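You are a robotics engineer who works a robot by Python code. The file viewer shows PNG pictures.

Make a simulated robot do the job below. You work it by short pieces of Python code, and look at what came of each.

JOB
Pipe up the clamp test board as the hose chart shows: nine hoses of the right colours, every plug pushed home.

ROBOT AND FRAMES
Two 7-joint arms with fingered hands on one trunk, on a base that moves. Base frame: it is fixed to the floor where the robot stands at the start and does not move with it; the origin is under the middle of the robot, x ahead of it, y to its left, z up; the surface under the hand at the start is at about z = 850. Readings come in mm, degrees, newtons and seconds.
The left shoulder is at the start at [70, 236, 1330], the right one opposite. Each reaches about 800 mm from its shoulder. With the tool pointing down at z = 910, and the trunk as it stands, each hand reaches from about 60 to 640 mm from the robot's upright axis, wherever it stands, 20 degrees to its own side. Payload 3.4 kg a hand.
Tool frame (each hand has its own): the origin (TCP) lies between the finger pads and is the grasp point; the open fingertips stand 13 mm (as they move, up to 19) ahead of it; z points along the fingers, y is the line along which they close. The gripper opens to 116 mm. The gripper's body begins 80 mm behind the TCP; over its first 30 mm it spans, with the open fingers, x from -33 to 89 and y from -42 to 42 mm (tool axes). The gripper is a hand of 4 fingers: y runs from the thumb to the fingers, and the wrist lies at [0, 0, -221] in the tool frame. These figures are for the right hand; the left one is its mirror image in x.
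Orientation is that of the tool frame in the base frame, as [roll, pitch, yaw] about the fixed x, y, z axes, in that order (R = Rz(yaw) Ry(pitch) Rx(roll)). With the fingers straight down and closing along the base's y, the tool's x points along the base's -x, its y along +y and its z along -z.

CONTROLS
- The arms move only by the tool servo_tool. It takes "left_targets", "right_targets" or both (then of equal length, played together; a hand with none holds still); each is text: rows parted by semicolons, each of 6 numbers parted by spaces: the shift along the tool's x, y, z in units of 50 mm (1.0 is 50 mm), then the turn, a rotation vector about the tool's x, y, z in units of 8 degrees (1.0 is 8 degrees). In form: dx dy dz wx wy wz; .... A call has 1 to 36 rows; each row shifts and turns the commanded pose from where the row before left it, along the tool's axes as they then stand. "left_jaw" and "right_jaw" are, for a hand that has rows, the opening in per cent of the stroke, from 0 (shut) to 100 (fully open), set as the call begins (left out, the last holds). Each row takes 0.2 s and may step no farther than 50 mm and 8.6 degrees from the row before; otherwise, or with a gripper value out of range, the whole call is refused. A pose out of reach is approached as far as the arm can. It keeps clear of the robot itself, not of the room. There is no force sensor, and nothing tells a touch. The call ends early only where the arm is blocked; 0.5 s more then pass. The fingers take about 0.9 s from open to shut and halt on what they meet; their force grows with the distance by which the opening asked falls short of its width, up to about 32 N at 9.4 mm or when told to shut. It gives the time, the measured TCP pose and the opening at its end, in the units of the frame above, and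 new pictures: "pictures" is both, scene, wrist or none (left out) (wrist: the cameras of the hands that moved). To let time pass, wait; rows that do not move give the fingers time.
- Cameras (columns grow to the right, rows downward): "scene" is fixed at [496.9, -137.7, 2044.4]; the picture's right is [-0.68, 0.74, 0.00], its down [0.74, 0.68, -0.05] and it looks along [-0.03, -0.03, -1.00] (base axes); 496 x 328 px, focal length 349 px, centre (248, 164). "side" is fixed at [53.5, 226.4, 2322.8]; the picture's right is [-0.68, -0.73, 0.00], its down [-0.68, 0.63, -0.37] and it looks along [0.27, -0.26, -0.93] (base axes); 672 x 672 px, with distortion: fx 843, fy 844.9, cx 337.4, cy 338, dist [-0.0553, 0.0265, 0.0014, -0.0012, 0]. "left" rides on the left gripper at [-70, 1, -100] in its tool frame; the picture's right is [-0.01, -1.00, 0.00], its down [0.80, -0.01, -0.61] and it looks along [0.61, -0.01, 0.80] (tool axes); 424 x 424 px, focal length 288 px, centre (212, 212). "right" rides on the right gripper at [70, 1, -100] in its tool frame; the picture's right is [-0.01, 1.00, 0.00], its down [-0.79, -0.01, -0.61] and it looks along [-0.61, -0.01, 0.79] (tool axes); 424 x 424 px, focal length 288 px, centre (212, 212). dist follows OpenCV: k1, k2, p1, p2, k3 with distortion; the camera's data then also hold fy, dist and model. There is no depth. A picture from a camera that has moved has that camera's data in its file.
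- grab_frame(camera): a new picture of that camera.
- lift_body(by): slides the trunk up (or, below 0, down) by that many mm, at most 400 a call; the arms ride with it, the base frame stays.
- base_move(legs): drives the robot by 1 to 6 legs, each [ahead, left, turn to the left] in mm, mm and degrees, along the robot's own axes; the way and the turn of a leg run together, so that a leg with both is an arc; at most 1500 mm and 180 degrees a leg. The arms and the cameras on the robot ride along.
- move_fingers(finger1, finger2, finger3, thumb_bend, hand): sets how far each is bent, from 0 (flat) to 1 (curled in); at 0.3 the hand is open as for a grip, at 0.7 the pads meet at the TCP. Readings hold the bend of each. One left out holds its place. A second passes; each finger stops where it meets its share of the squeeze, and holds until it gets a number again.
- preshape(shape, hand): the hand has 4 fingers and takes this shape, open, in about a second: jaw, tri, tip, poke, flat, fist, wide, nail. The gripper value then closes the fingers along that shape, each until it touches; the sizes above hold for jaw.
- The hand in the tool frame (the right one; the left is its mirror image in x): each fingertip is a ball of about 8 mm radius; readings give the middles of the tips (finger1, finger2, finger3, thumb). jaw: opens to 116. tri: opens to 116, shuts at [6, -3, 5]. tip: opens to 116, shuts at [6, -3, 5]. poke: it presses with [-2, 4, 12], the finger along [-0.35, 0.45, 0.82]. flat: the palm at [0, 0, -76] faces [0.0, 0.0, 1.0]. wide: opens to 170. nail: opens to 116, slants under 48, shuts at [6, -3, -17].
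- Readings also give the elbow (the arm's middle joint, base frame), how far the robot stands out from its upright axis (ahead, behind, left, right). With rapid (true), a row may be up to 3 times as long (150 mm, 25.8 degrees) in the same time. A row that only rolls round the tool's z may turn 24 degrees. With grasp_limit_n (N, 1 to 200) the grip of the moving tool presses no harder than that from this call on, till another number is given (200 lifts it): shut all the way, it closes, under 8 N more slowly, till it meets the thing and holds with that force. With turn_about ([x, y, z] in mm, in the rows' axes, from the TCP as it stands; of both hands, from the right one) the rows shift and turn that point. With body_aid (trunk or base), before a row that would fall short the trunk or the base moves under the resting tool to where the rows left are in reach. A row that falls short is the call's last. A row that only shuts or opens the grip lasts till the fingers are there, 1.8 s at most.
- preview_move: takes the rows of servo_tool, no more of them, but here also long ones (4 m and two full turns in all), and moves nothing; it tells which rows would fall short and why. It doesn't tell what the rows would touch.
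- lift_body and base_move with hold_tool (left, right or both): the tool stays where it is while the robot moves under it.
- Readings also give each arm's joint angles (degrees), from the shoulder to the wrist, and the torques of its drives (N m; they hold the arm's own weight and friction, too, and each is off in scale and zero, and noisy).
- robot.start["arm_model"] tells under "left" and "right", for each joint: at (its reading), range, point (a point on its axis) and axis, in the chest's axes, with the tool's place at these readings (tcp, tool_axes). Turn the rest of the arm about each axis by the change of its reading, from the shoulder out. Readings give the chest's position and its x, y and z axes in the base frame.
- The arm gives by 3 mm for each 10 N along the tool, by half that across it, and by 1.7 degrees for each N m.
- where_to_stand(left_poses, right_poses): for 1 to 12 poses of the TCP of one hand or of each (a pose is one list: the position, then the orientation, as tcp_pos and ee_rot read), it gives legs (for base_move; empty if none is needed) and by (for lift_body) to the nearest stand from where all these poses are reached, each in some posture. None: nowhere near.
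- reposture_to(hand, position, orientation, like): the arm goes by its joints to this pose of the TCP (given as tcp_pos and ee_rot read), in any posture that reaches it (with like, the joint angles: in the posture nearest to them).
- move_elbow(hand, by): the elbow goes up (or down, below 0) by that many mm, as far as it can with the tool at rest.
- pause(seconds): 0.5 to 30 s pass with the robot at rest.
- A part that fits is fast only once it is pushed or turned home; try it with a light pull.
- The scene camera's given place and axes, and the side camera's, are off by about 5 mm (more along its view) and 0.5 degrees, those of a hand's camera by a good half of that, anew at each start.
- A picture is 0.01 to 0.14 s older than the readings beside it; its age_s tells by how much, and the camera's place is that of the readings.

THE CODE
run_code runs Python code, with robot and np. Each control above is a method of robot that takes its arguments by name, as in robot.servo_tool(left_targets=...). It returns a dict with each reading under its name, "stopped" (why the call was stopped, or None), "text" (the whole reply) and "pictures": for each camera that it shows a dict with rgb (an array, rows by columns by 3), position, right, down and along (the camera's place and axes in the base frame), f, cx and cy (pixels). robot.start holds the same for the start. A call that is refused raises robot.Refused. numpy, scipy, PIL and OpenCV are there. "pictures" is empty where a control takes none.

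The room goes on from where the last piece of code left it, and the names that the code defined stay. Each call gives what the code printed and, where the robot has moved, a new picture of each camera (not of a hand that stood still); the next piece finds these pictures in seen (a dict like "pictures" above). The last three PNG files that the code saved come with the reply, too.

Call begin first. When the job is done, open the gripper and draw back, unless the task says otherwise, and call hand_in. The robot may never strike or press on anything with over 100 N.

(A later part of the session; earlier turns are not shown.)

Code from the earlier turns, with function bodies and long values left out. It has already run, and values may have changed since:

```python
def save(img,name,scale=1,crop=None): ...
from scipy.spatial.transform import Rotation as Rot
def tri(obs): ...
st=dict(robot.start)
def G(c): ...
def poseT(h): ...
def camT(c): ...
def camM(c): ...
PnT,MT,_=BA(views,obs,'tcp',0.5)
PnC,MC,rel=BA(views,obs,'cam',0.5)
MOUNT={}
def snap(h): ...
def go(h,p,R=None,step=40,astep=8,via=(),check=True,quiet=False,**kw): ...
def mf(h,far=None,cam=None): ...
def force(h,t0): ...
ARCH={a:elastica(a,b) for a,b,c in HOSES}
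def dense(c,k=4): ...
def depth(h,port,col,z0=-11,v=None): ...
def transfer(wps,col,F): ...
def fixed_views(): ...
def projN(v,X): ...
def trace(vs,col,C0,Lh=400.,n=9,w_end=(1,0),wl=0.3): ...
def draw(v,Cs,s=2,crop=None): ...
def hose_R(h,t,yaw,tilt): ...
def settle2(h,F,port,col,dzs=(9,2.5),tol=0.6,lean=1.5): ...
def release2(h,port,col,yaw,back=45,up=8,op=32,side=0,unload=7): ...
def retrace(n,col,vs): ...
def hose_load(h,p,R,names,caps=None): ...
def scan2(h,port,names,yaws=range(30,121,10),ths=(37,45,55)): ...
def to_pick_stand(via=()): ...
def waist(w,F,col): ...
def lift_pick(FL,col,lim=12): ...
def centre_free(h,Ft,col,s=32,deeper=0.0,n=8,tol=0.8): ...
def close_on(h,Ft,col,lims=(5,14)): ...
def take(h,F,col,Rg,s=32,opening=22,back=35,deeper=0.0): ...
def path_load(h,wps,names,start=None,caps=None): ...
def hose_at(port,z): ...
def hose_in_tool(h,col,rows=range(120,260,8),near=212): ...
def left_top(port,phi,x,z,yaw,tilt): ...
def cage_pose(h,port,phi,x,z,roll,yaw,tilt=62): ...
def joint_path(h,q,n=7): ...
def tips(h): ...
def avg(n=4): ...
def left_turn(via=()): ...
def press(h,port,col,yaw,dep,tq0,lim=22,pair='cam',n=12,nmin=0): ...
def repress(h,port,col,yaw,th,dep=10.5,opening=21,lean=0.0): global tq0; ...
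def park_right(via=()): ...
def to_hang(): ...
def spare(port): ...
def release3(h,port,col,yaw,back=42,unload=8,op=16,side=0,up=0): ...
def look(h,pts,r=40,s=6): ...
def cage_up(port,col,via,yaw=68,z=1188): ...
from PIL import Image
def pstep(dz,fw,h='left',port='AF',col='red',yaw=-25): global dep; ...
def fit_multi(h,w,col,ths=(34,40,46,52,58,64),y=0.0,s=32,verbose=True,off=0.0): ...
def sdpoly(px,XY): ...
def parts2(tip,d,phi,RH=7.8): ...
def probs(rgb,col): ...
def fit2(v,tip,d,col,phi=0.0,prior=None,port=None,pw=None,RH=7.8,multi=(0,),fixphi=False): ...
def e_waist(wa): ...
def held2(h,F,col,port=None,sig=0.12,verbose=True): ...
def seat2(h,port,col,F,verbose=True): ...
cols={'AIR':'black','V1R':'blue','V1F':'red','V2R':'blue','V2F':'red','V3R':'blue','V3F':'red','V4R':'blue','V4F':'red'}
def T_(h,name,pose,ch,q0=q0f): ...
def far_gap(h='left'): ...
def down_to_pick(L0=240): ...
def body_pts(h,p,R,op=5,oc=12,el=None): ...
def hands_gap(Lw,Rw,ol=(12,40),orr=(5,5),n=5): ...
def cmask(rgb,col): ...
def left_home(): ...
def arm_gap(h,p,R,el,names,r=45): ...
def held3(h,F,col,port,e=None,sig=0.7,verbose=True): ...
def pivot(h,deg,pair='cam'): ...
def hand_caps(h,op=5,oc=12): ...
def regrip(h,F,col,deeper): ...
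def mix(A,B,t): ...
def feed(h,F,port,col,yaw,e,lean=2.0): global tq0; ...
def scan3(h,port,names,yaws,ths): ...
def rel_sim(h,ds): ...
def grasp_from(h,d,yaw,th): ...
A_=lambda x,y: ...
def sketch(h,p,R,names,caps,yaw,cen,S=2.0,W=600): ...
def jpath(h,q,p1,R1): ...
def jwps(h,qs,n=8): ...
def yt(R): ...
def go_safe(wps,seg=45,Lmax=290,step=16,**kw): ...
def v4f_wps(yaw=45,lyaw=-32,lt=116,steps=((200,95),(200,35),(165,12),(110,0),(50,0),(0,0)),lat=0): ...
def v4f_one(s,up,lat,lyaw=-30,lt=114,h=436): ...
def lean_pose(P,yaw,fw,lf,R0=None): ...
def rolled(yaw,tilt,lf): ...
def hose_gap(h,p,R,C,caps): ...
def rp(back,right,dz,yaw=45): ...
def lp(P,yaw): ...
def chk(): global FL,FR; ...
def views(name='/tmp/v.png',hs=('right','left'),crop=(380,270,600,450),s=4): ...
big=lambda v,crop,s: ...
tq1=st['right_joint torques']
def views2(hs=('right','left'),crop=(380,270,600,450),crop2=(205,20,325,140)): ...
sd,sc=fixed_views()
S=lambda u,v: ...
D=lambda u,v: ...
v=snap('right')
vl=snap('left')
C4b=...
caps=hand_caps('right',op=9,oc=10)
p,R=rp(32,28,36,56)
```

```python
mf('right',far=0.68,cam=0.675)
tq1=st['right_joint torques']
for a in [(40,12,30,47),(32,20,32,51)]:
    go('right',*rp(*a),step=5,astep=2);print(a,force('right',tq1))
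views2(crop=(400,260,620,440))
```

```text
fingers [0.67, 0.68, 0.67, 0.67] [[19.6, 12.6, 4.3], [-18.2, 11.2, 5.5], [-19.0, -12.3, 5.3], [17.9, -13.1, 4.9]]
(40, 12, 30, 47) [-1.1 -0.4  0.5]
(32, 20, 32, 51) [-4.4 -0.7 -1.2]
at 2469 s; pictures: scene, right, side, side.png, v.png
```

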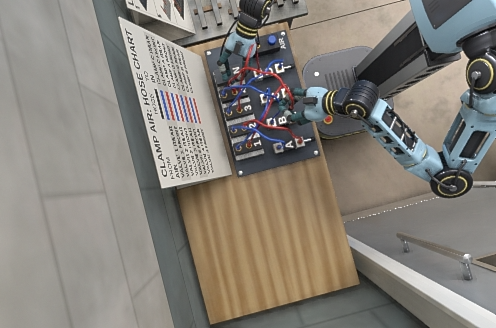

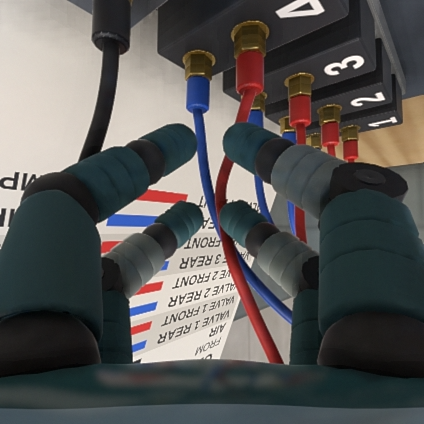

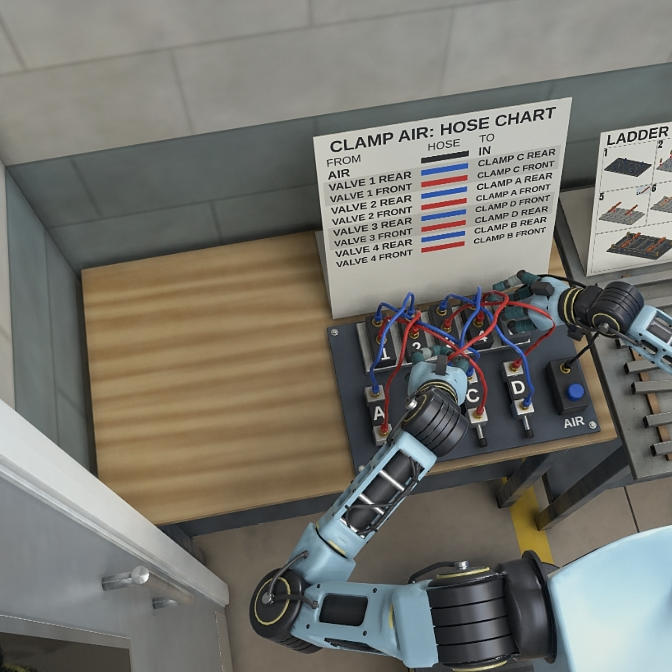

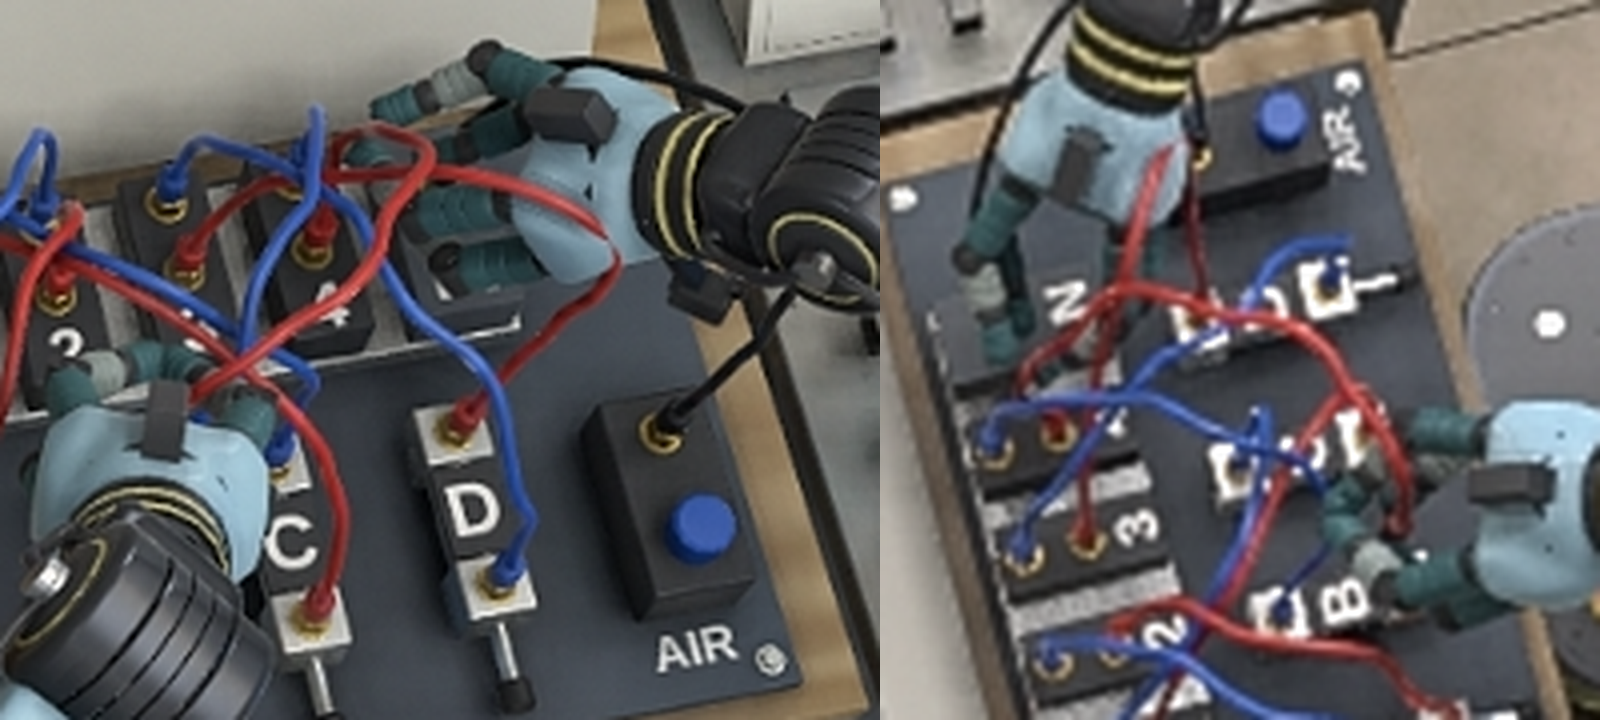

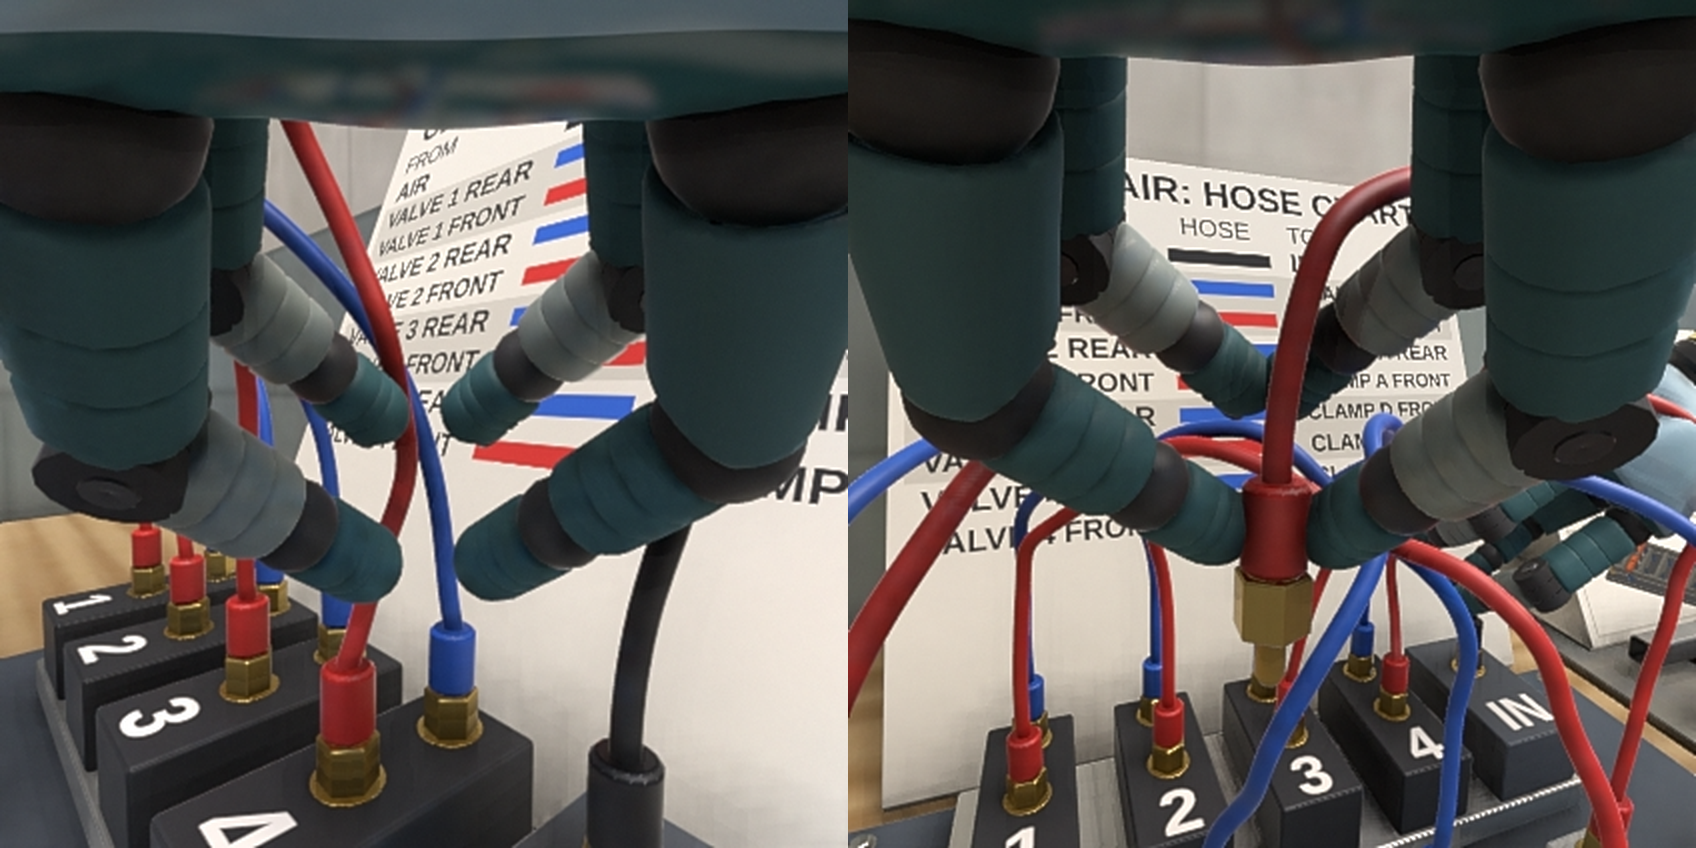

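```python
sd,sc=fixed_views()
S=lambda u,v:(sc,205+(u-880)/6,20+v/6);D=lambda u,v:(sd,400+u/4,260+v/4)
p,R=poseT('right')
for a,b in [((1168,150),(600,232))]:
    X,e=tri([S(*a),D(*b)]);print(X,e,(X-p)@R)
A0=dense(np.array(ARCH['V3F']),2)
def rel(p,R,A=A0):
    X=(A-p)@R;o=[]
    for x0 in (-30,0,30):
        i=[k for k in range(len(X)-1) if (X[k,0]-x0)*(X[k+1,0]-x0)<=0];k=min(i,key=lambda k:X[k,2]) if i else None
        o.append(None if k is None else np.round(X[k]).astype(int).tolist())
    return o
for a in [(52,9,30,45),(32,20,32,51),(20,-1,26,42),(20,0,76,42),(5,24,86,37),(12,35,28,48),(10,32,32,44),(5,36,36,42),(0,40,45,40),(-10,40,55,38),(-22,39,70,34),(-22,39,92,32)]:
    p,R=rp(*a);o=[]
    for n in ['AIR','V4F','V4R']:
        w,md,ch=hose_load('right',p,R,[n],caps);o.append('%s %.1fN c%d z%d g%.0f'%(n,w[0],w[2],w[3],md))
    print(a,rel(p,R),o,round(ch))
```

```text
[ 386.4 -204.4 1079.2] [0.1, 0.1] [  -8.7   33.1 -122.1]
(52, 9, 30, 45) [[-31, 31, -96], [-1, 28, -92], [30, 30, -67]] ['AIR 0.2N c18 z1088 g-19', 'V4F 0.0N c0 z0 g3', 'V4R 0.0N c0 z0 g39'] 121
(32, 20, 32, 51) [[-34, 51, -103], [-3, 51, -109], [29, 50, -93]] ['AIR 0.5N c18 z1098 g-41', 'V4F 0.3N c7 z1011 g-9', 'V4R 0.0N c0 z0 g18'] 99
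(20, -1, 26, 42) [[-33, 18, -116], [-2, 15, -125], [27, 12, -115]] ['AIR 0.0N c18 z1095 g2', 'V4F 0.2N c9 z996 g-6', 'V4R 0.0N c0 z0 g10'] 105
(20, 0, 76, 42) [None, [0, 20, -81], [26, 17, -91]] ['AIR 0.0N c0 z0 g6', 'V4F 0.1N c15 z1088 g-10', 'V4R 0.0N c6 z1051 g1'] 122
(5, 24, 86, 37) [None, [-2, 42, -66], [28, 36, -92]] ['AIR 0.0N c5 z1070 g-0', 'V4F 0.1N c2 z1057 g-3', 'V4R 0.0N c0 z0 g8'] 102
(12, 35, 28, 48) [[-33, 62, -116], [-2, 62, -128], [28, 60, -121]] ['AIR 0.6N c4 z984 g-38', 'V4F 0.1N c8 z1026 g-5', 'V4R 0.0N c0 z0 g2'] 76
(10, 32, 32, 44) [[-32, 55, -113], [-1, 52, -127], [29, 49, -123]] ['AIR 0.6N c4 z994 g-32', 'V4F 0.1N c8 z1026 g-3', 'V4R 0.1N c6 z1003 g0'] 79
(5, 36, 36, 42) [[-32, 57, -108], [0, 54, -128], [26, 50, -128]] ['AIR 0.4N c4 z994 g-29', 'V4F 0.0N c0 z0 g3', 'V4R 0.0N c0 z0 g2'] 75
(0, 40, 45, 40) [[-30, 61, -96], [0, 56, -122], [26, 52, -128]] ['AIR 0.3N c14 z1063 g-24', 'V4F 0.1N c1 z1011 g-2', 'V4R 0.0N c0 z0 g5'] 73
(-10, 40, 55, 38) [None, [-4, 57, -112], [25, 51, -127]] ['AIR 0.2N c14 z1063 g-18', 'V4F 0.1N c2 z1026 g-6', 'V4R 0.0N c0 z0 g2'] 70
(-22, 39, 70, 34) [None, [0, 59, -77], [29, 48, -121]] ['AIR 0.0N c14 z1070 g-1', 'V4F 0.0N c0 z0 g8', 'V4R 0.0N c0 z0 g5'] 68
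(-22, 39, 92, 32) [None, None, [30, 50, -94]] ['AIR 0.0N c0 z0 g13', 'V4F 0.0N c0 z0 g22', 'V4R 0.0N c0 z0 g11'] 76
at 2469 s; pictures: none, as the robot has not moved
```

```python
tq1=st['right_joint torques']
for a in [(20,27,31,47),(9,34,32,44)]:
    go('right',*rp(*a),step=5,astep=2);print(a,force('right',tq1))
views2(crop=(400,260,620,440))
```

```text
(20, 27, 31, 47) [-0.7 -1.8  3.3]
(9, 34, 32, 44) [-3.8 -3.3  2.5]
Traceback (most recent call last):
  File "code438", line 4, in <module>
    views2(crop=(400,260,620,440))
    ~~~~~~^^^^^^^^^^^^^^^^^^^^^^^^
  File "code433", line 9, in views2
    if hs: save(np.hstack([np.array(Image.fromarray(snap(h)['rgb'][::-1,::-1].copy()).resize((848,848),Image.LANCZOS)) for h in hs]),'/tmp/v.png')
                                                    ~~~~^^^
  File "code16", line 9, in snap
    c=camT(G(h));p,R=poseT(h);t,Rr=rel[h]
                                   ~~~^^^
TypeError: 'function' object is not subscriptable
at 2471 s; pictures: scene, right, side, side.png
```

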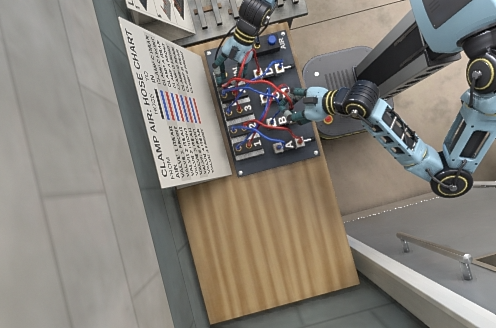

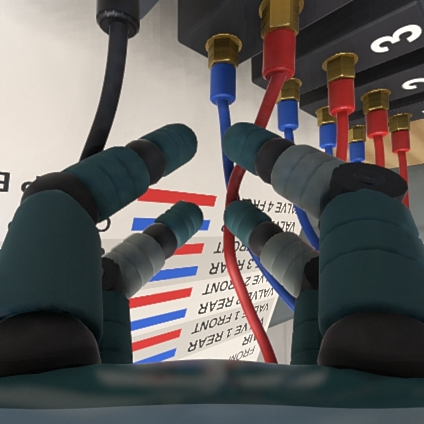

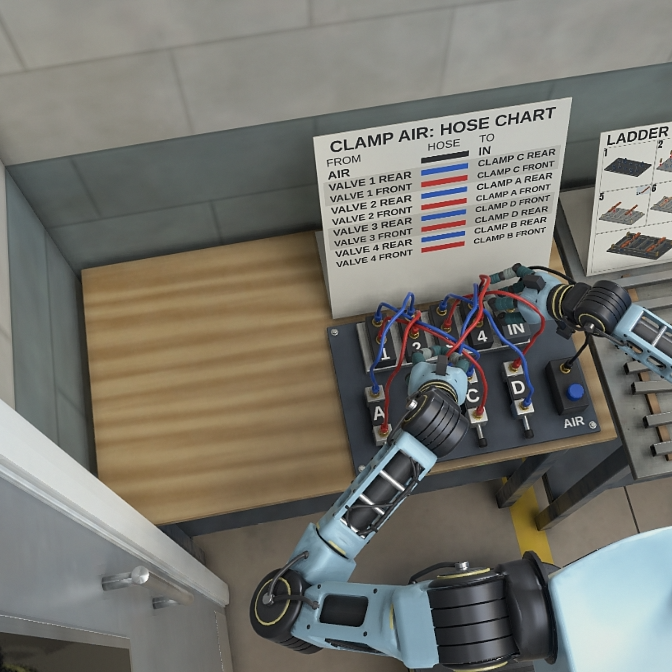

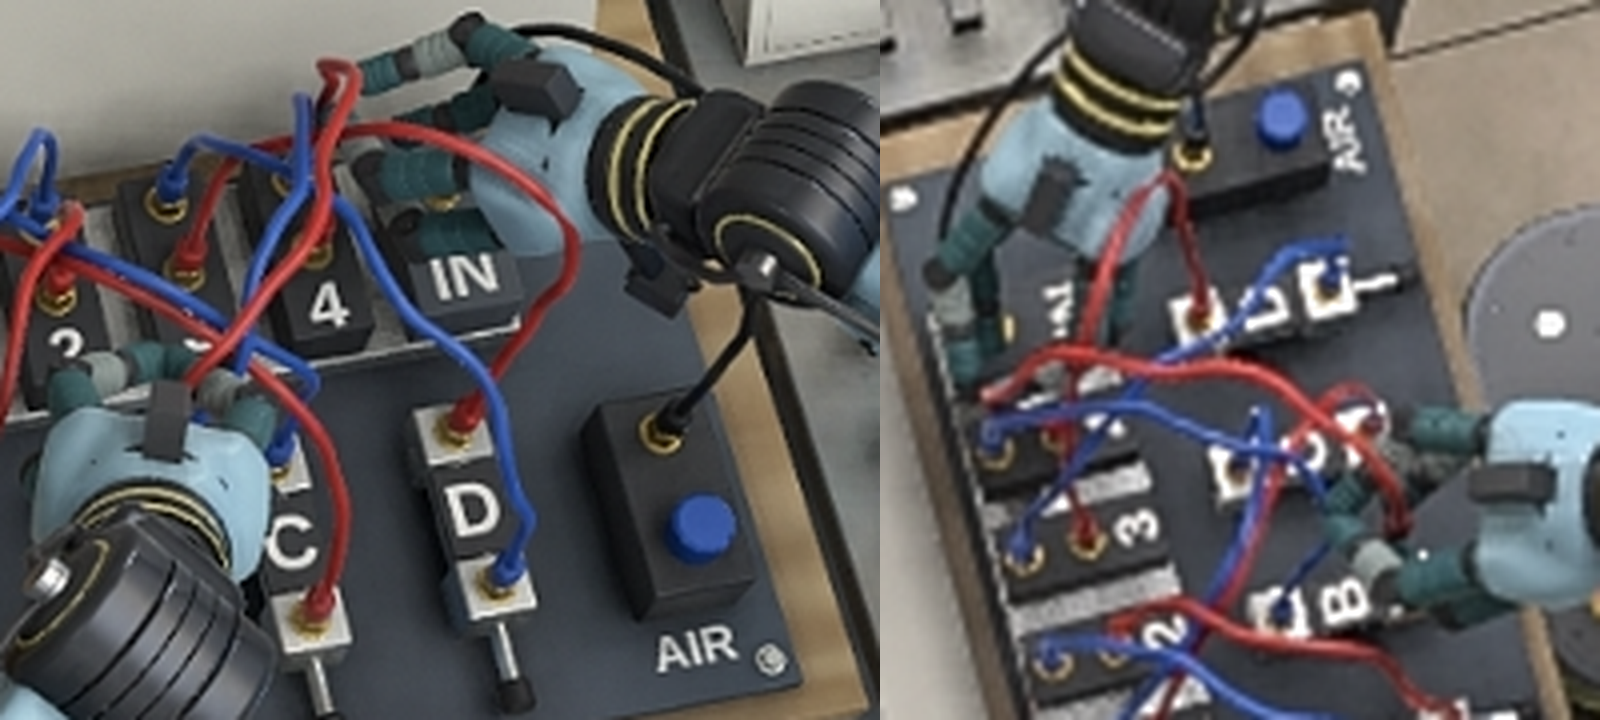

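```python
rel_hose=rel
import linecache,re
rel={}
for h in ('left','right'):
    m=(MT[h]+MC[h])/2;Rr=MOUNT[h][1]@Rot.from_rotvec(m[3:]/100).as_matrix().T;rel[h]=(MOUNT[h][0]-Rr@m[:3],Rr)
    c=camT(G(h));p,R=poseT(h)
    print(h,np.round(rel[h][0],2).tolist(),np.round(R.T@(c['position']-p),2).tolist(),np.round(Rr,3).tolist(),np.round(np.degrees(Rot.from_matrix(Rr.T@R.T@camM(c)).as_rotvec()),2).tolist())
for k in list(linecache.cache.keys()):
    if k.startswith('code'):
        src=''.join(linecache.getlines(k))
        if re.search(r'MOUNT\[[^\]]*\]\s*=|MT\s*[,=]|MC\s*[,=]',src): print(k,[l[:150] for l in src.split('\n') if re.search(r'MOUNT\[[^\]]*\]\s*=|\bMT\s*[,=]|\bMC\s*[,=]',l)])
# names I have set in this context that other helpers might use
import types
used={}
for n,f in list(globals().items()):
    if isinstance(f,types.FunctionType):
        for nm in ('views','S','D','big','caps','A0','C0','C4','sd','sc','vs','vl','vr','src'):
            import dis
            if any(i.opname=='LOAD_GLOBAL' and i.argval==nm for i in dis.get_instructions(f)): used.setdefault(nm,[]).append(n)
print(used)
views2(crop=(400,260,620,440))
```

```text
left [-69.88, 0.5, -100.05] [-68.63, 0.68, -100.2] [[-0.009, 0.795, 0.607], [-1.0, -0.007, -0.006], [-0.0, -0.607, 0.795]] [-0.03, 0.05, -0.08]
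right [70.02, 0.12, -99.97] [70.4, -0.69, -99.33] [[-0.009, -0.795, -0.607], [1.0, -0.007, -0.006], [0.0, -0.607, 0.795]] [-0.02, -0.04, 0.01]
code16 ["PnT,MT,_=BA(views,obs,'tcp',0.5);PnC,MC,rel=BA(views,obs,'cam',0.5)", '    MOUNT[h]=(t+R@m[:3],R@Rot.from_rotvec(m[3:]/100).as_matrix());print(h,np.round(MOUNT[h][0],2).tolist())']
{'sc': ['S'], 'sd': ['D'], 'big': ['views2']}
at 2471 s; pictures: side.png, v.png
```

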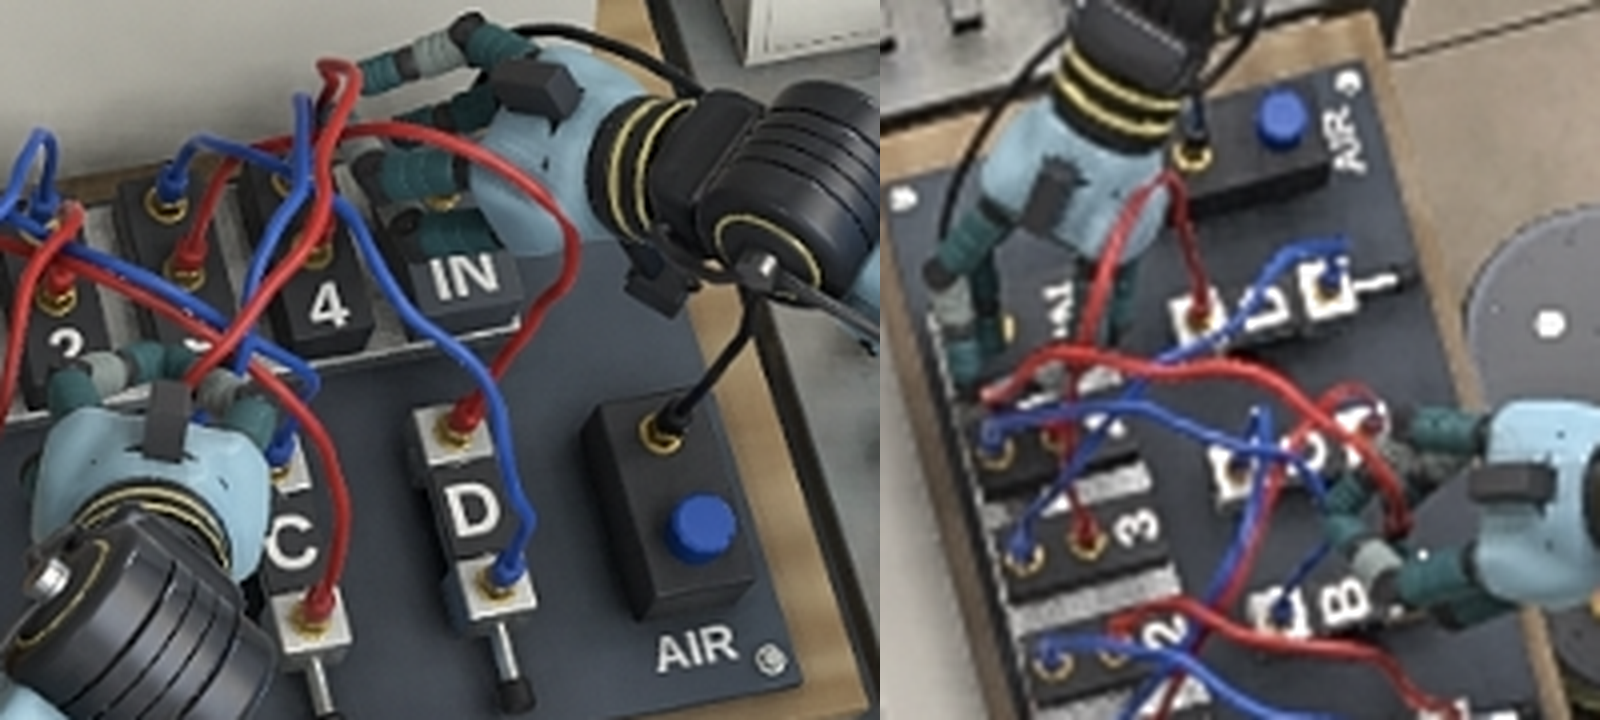

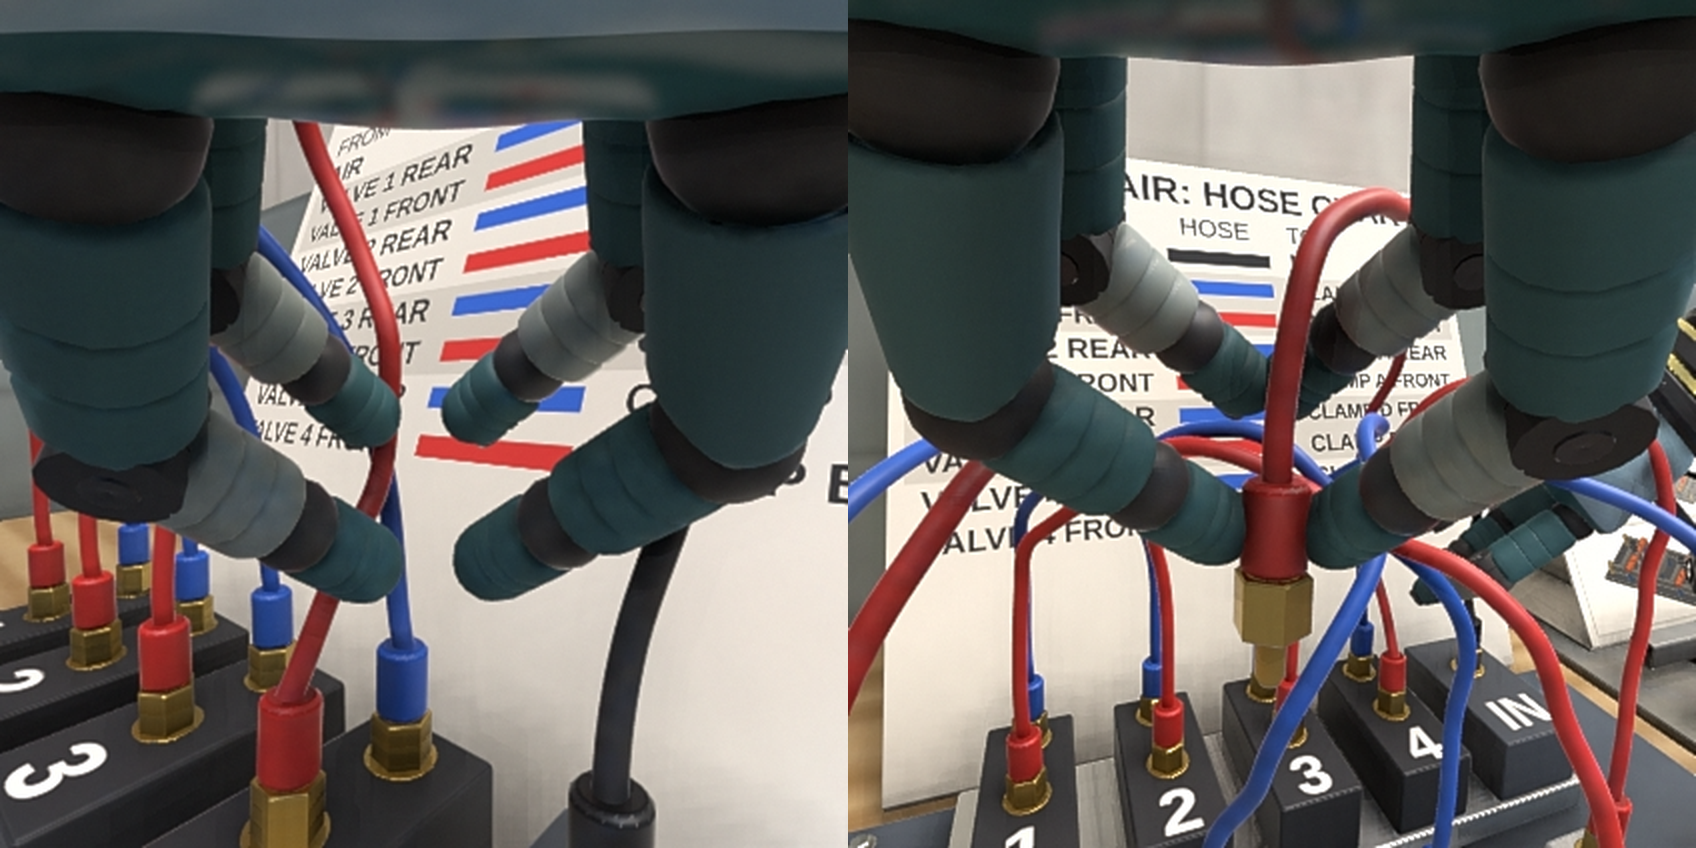

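```python
vs=fixed_views()+[snap('left'),snap('right')];sd,sc,vl,vr=vs
p,R=poseT('right')
g=np.array(ARCH['V3F']).copy();w_=np.sin(np.linspace(0,np.pi,len(g)))[:,None];g=g+w_*[20,-15,0]
C3=trace(vs[:3],'red',g,w_end=(1,1),n=10)
print(np.round(C3[::3]).astype(int).tolist());print(np.round((C3[12:34:2]-p)@R).astype(int).tolist())
print(tri([S(990,395),D(325,68)]),tri([S(1065,352),D(355,78)]))
save(np.hstack([draw(sc,[C3],6,(205,20,325,140)),draw(sd,[C3],4,(400,260,620,440))]),'/tmp/a.png')
save(np.hstack([big(sd,(470,255,570,355),9),big(sc,(205,25,280,100),12)]),'/tmp/b.png')
```

```text
[[463, -70, 941], [462, -69, 972], [463, -70, 1004], [464, -82, 1033], [458, -106, 1056], [447, -125, 1077], [435, -143, 1091], [417, -170, 1089], [397, -191, 1074], [384, -198, 1052], [382, -195, 1023], [381, -191, 995], [377, -186, 966], [374, -179, 936]]
[[-58, 52, -34], [-59, 46, -54], [-60, 44, -72], [-57, 41, -89], [-43, 36, -104], [-24, 33, -117], [-4, 33, -123], [15, 36, -122], [30, 38, -113], [43, 40, -99], [57, 42, -85]]
(array([ 494.6, -123.4, 1039.1]), [0.5, 0.5]) (array([ 457. , -115.2, 1108.5]), [0.0, 0.0])
at 2471 s; pictures: a.png, b.png
```

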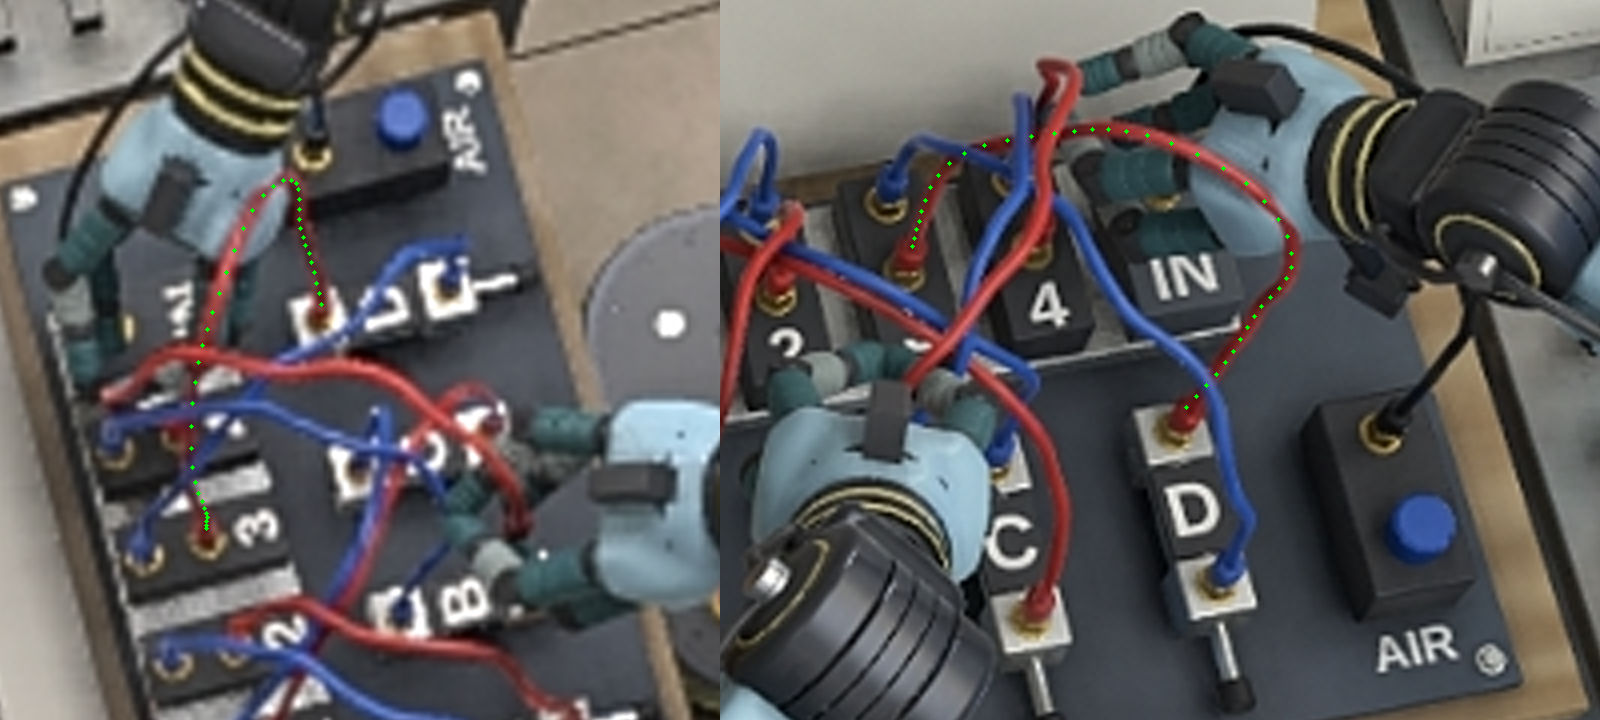

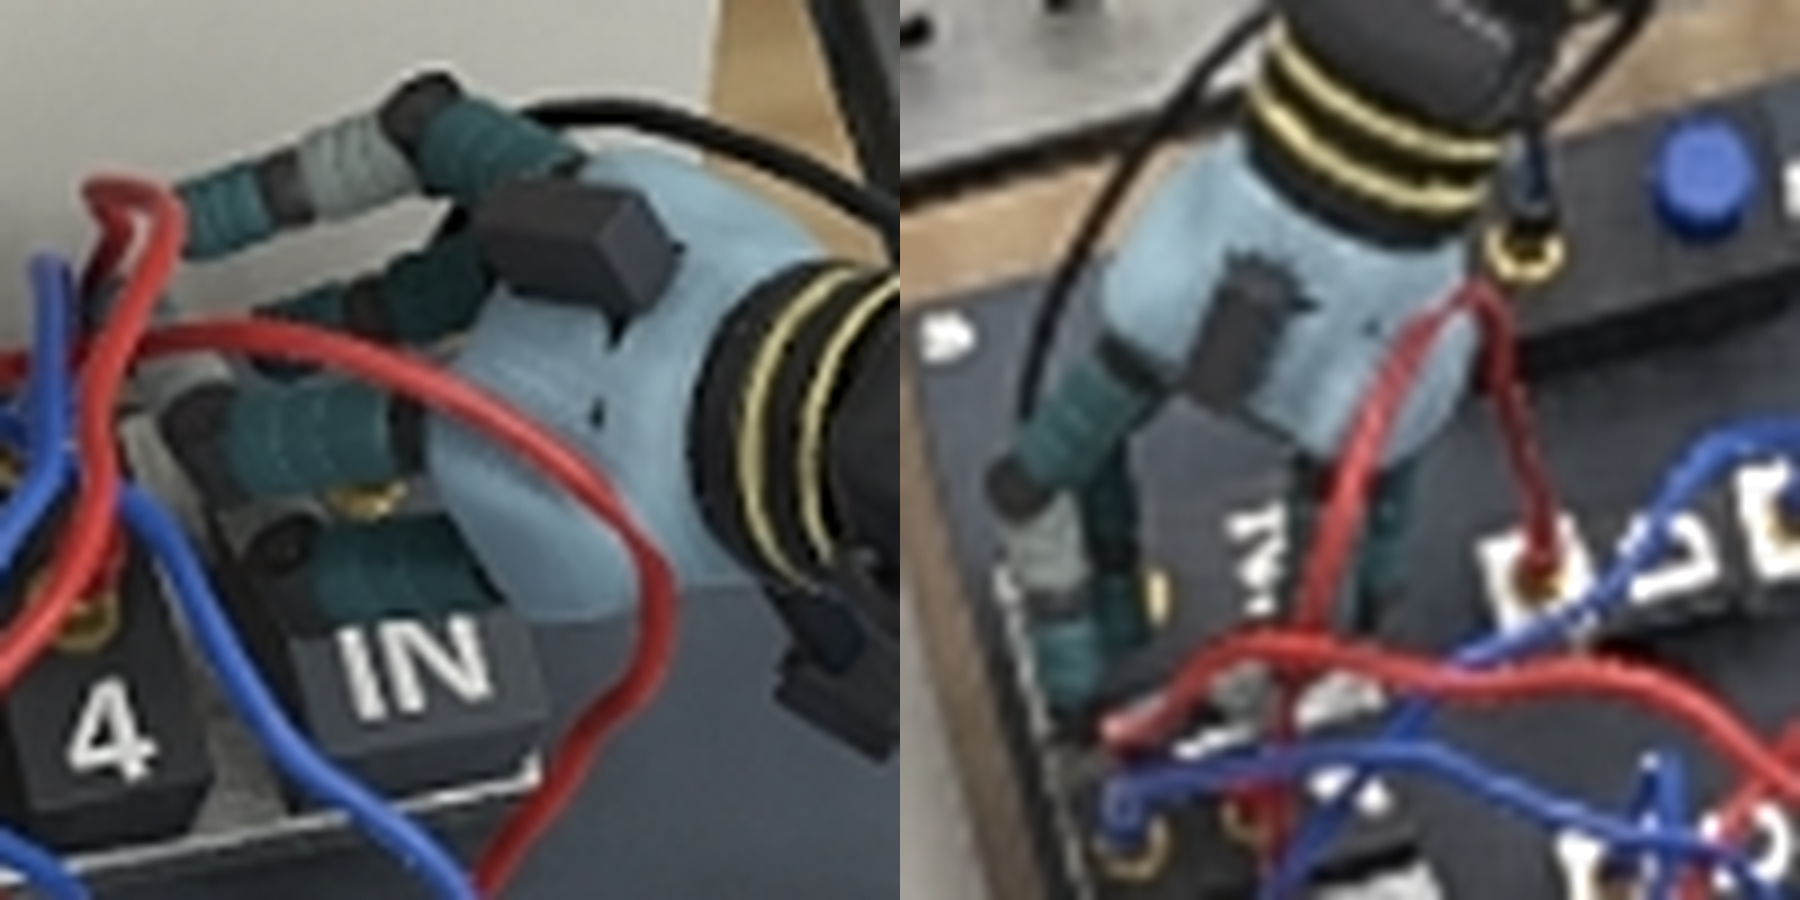

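```python
tq1=st['right_joint torques']
for a in [(7,42,32,51)]:
    p,R=rp(*a);print(rel_hose(p,R,dense(C3,2)),hose_load('right',p,R,['AIR'],caps))
    go('right',p,R,step=4,astep=2);print(a,force('right',tq1))
def check3(g):
    global vs,sd,sc,vl,vr
    vs=fixed_views()+[snap('left'),snap('right')];sd,sc,vl,vr=vs;p,R=poseT('right')
    C=trace(vs[:3],'red',g,w_end=(1,1),n=10);print(np.round(C[15:33:3]).astype(int).tolist(),rel_hose(p,R,dense(C,2)))
    return C
C3=check3(C3)
views2(crop=(400,255,620,435))
```

```text
[[-31, 51, -112], [-2, 54, -124], [28, 60, -117]] ((np.float64(0.4655003066860419), 'AIR', 18, 1079), np.float64(-38.264852950664775), np.float64(68.23799948247587))
(7, 42, 32, 51) [0.6 1.5 0.4]
[[432, -95, 1089], [403, -111, 1095], [388, -150, 1095], [381, -183, 1084], [377, -200, 1059], [374, -205, 1028]] [[-34, 86, -119], [-1, 69, -134], [28, 63, -127]]
at 2473 s; pictures: scene, right, side, side.png, v.png
```

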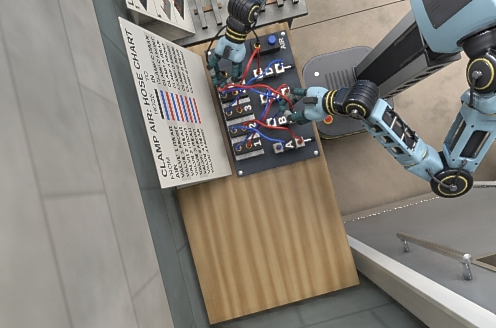

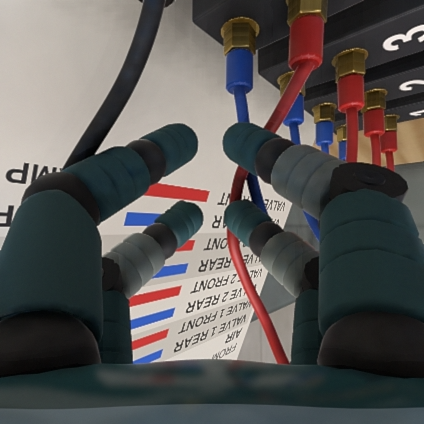

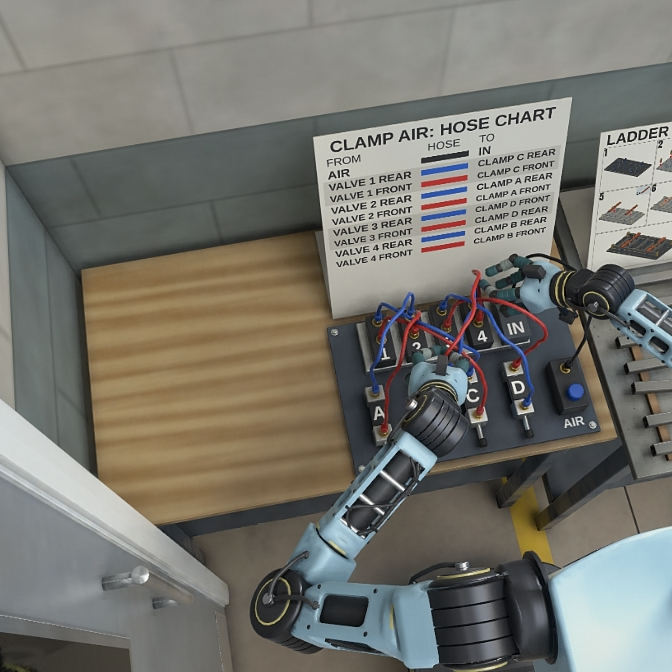

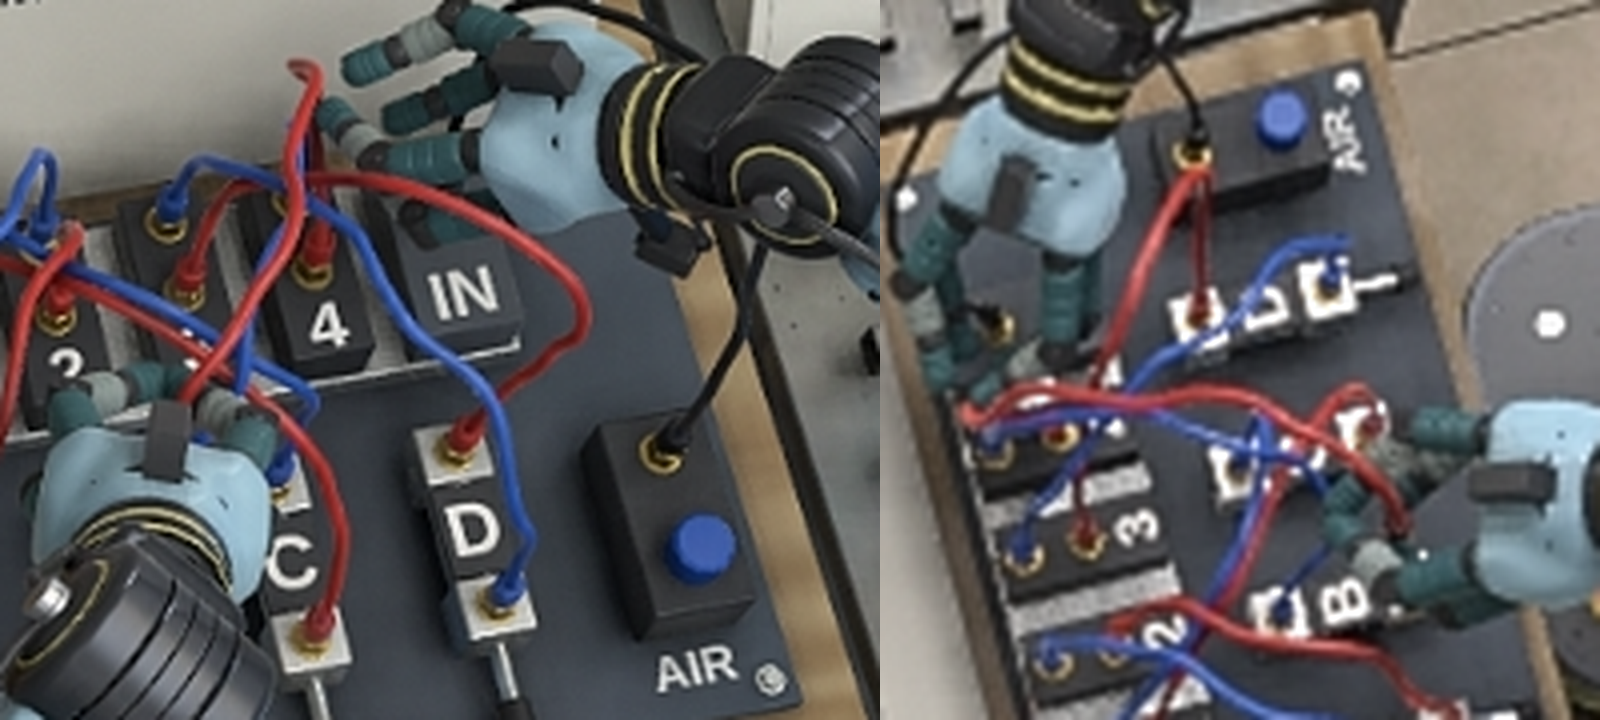

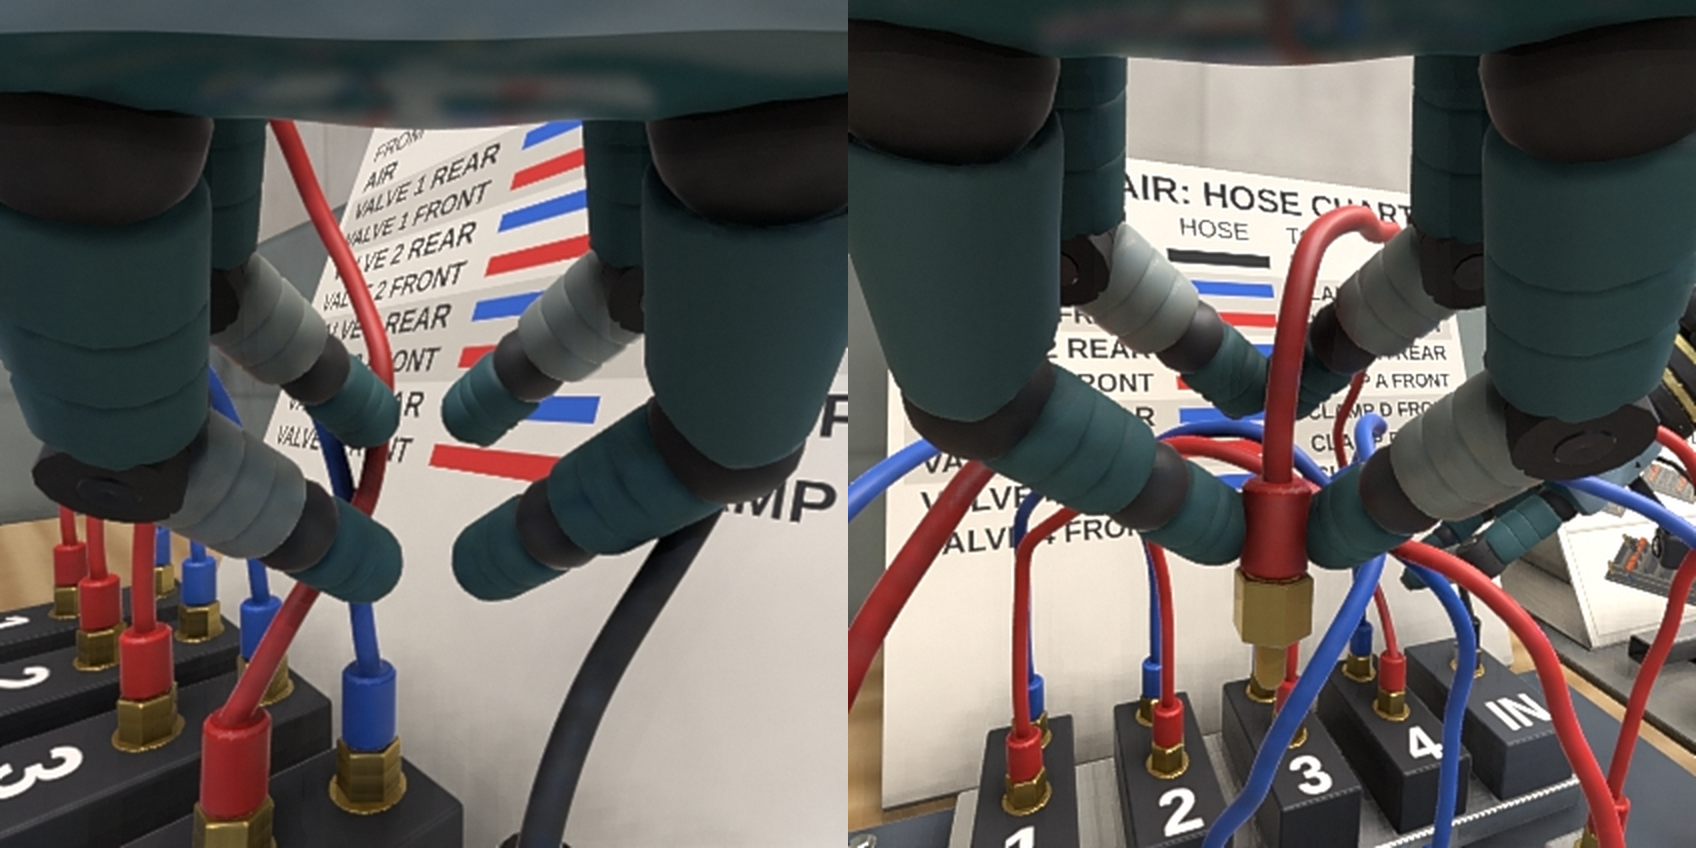

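```python
p,R=poseT('right')
a=big(sd,(490,235,640,385),6);b=big(sc,(195,0,295,90),10)
save(np.hstack([a,b]),'/tmp/a.png')
print('free AIR in tool',np.round((np.array(ARCH['AIR'])[::3]-p)@R).astype(int).tolist())
```

```text
free AIR in tool [[164, 39, -95], [143, 42, -117], [123, 42, -140], [102, 35, -164], [77, 31, -182], [49, 30, -190], [22, 23, -185], [4, 13, -166], [-2, 3, -137], [-1, -6, -107], [5, -12, -79], [18, -16, -51], [37, -17, -26], [58, -16, -4]]
at 2473 s; pictures: a.png
```

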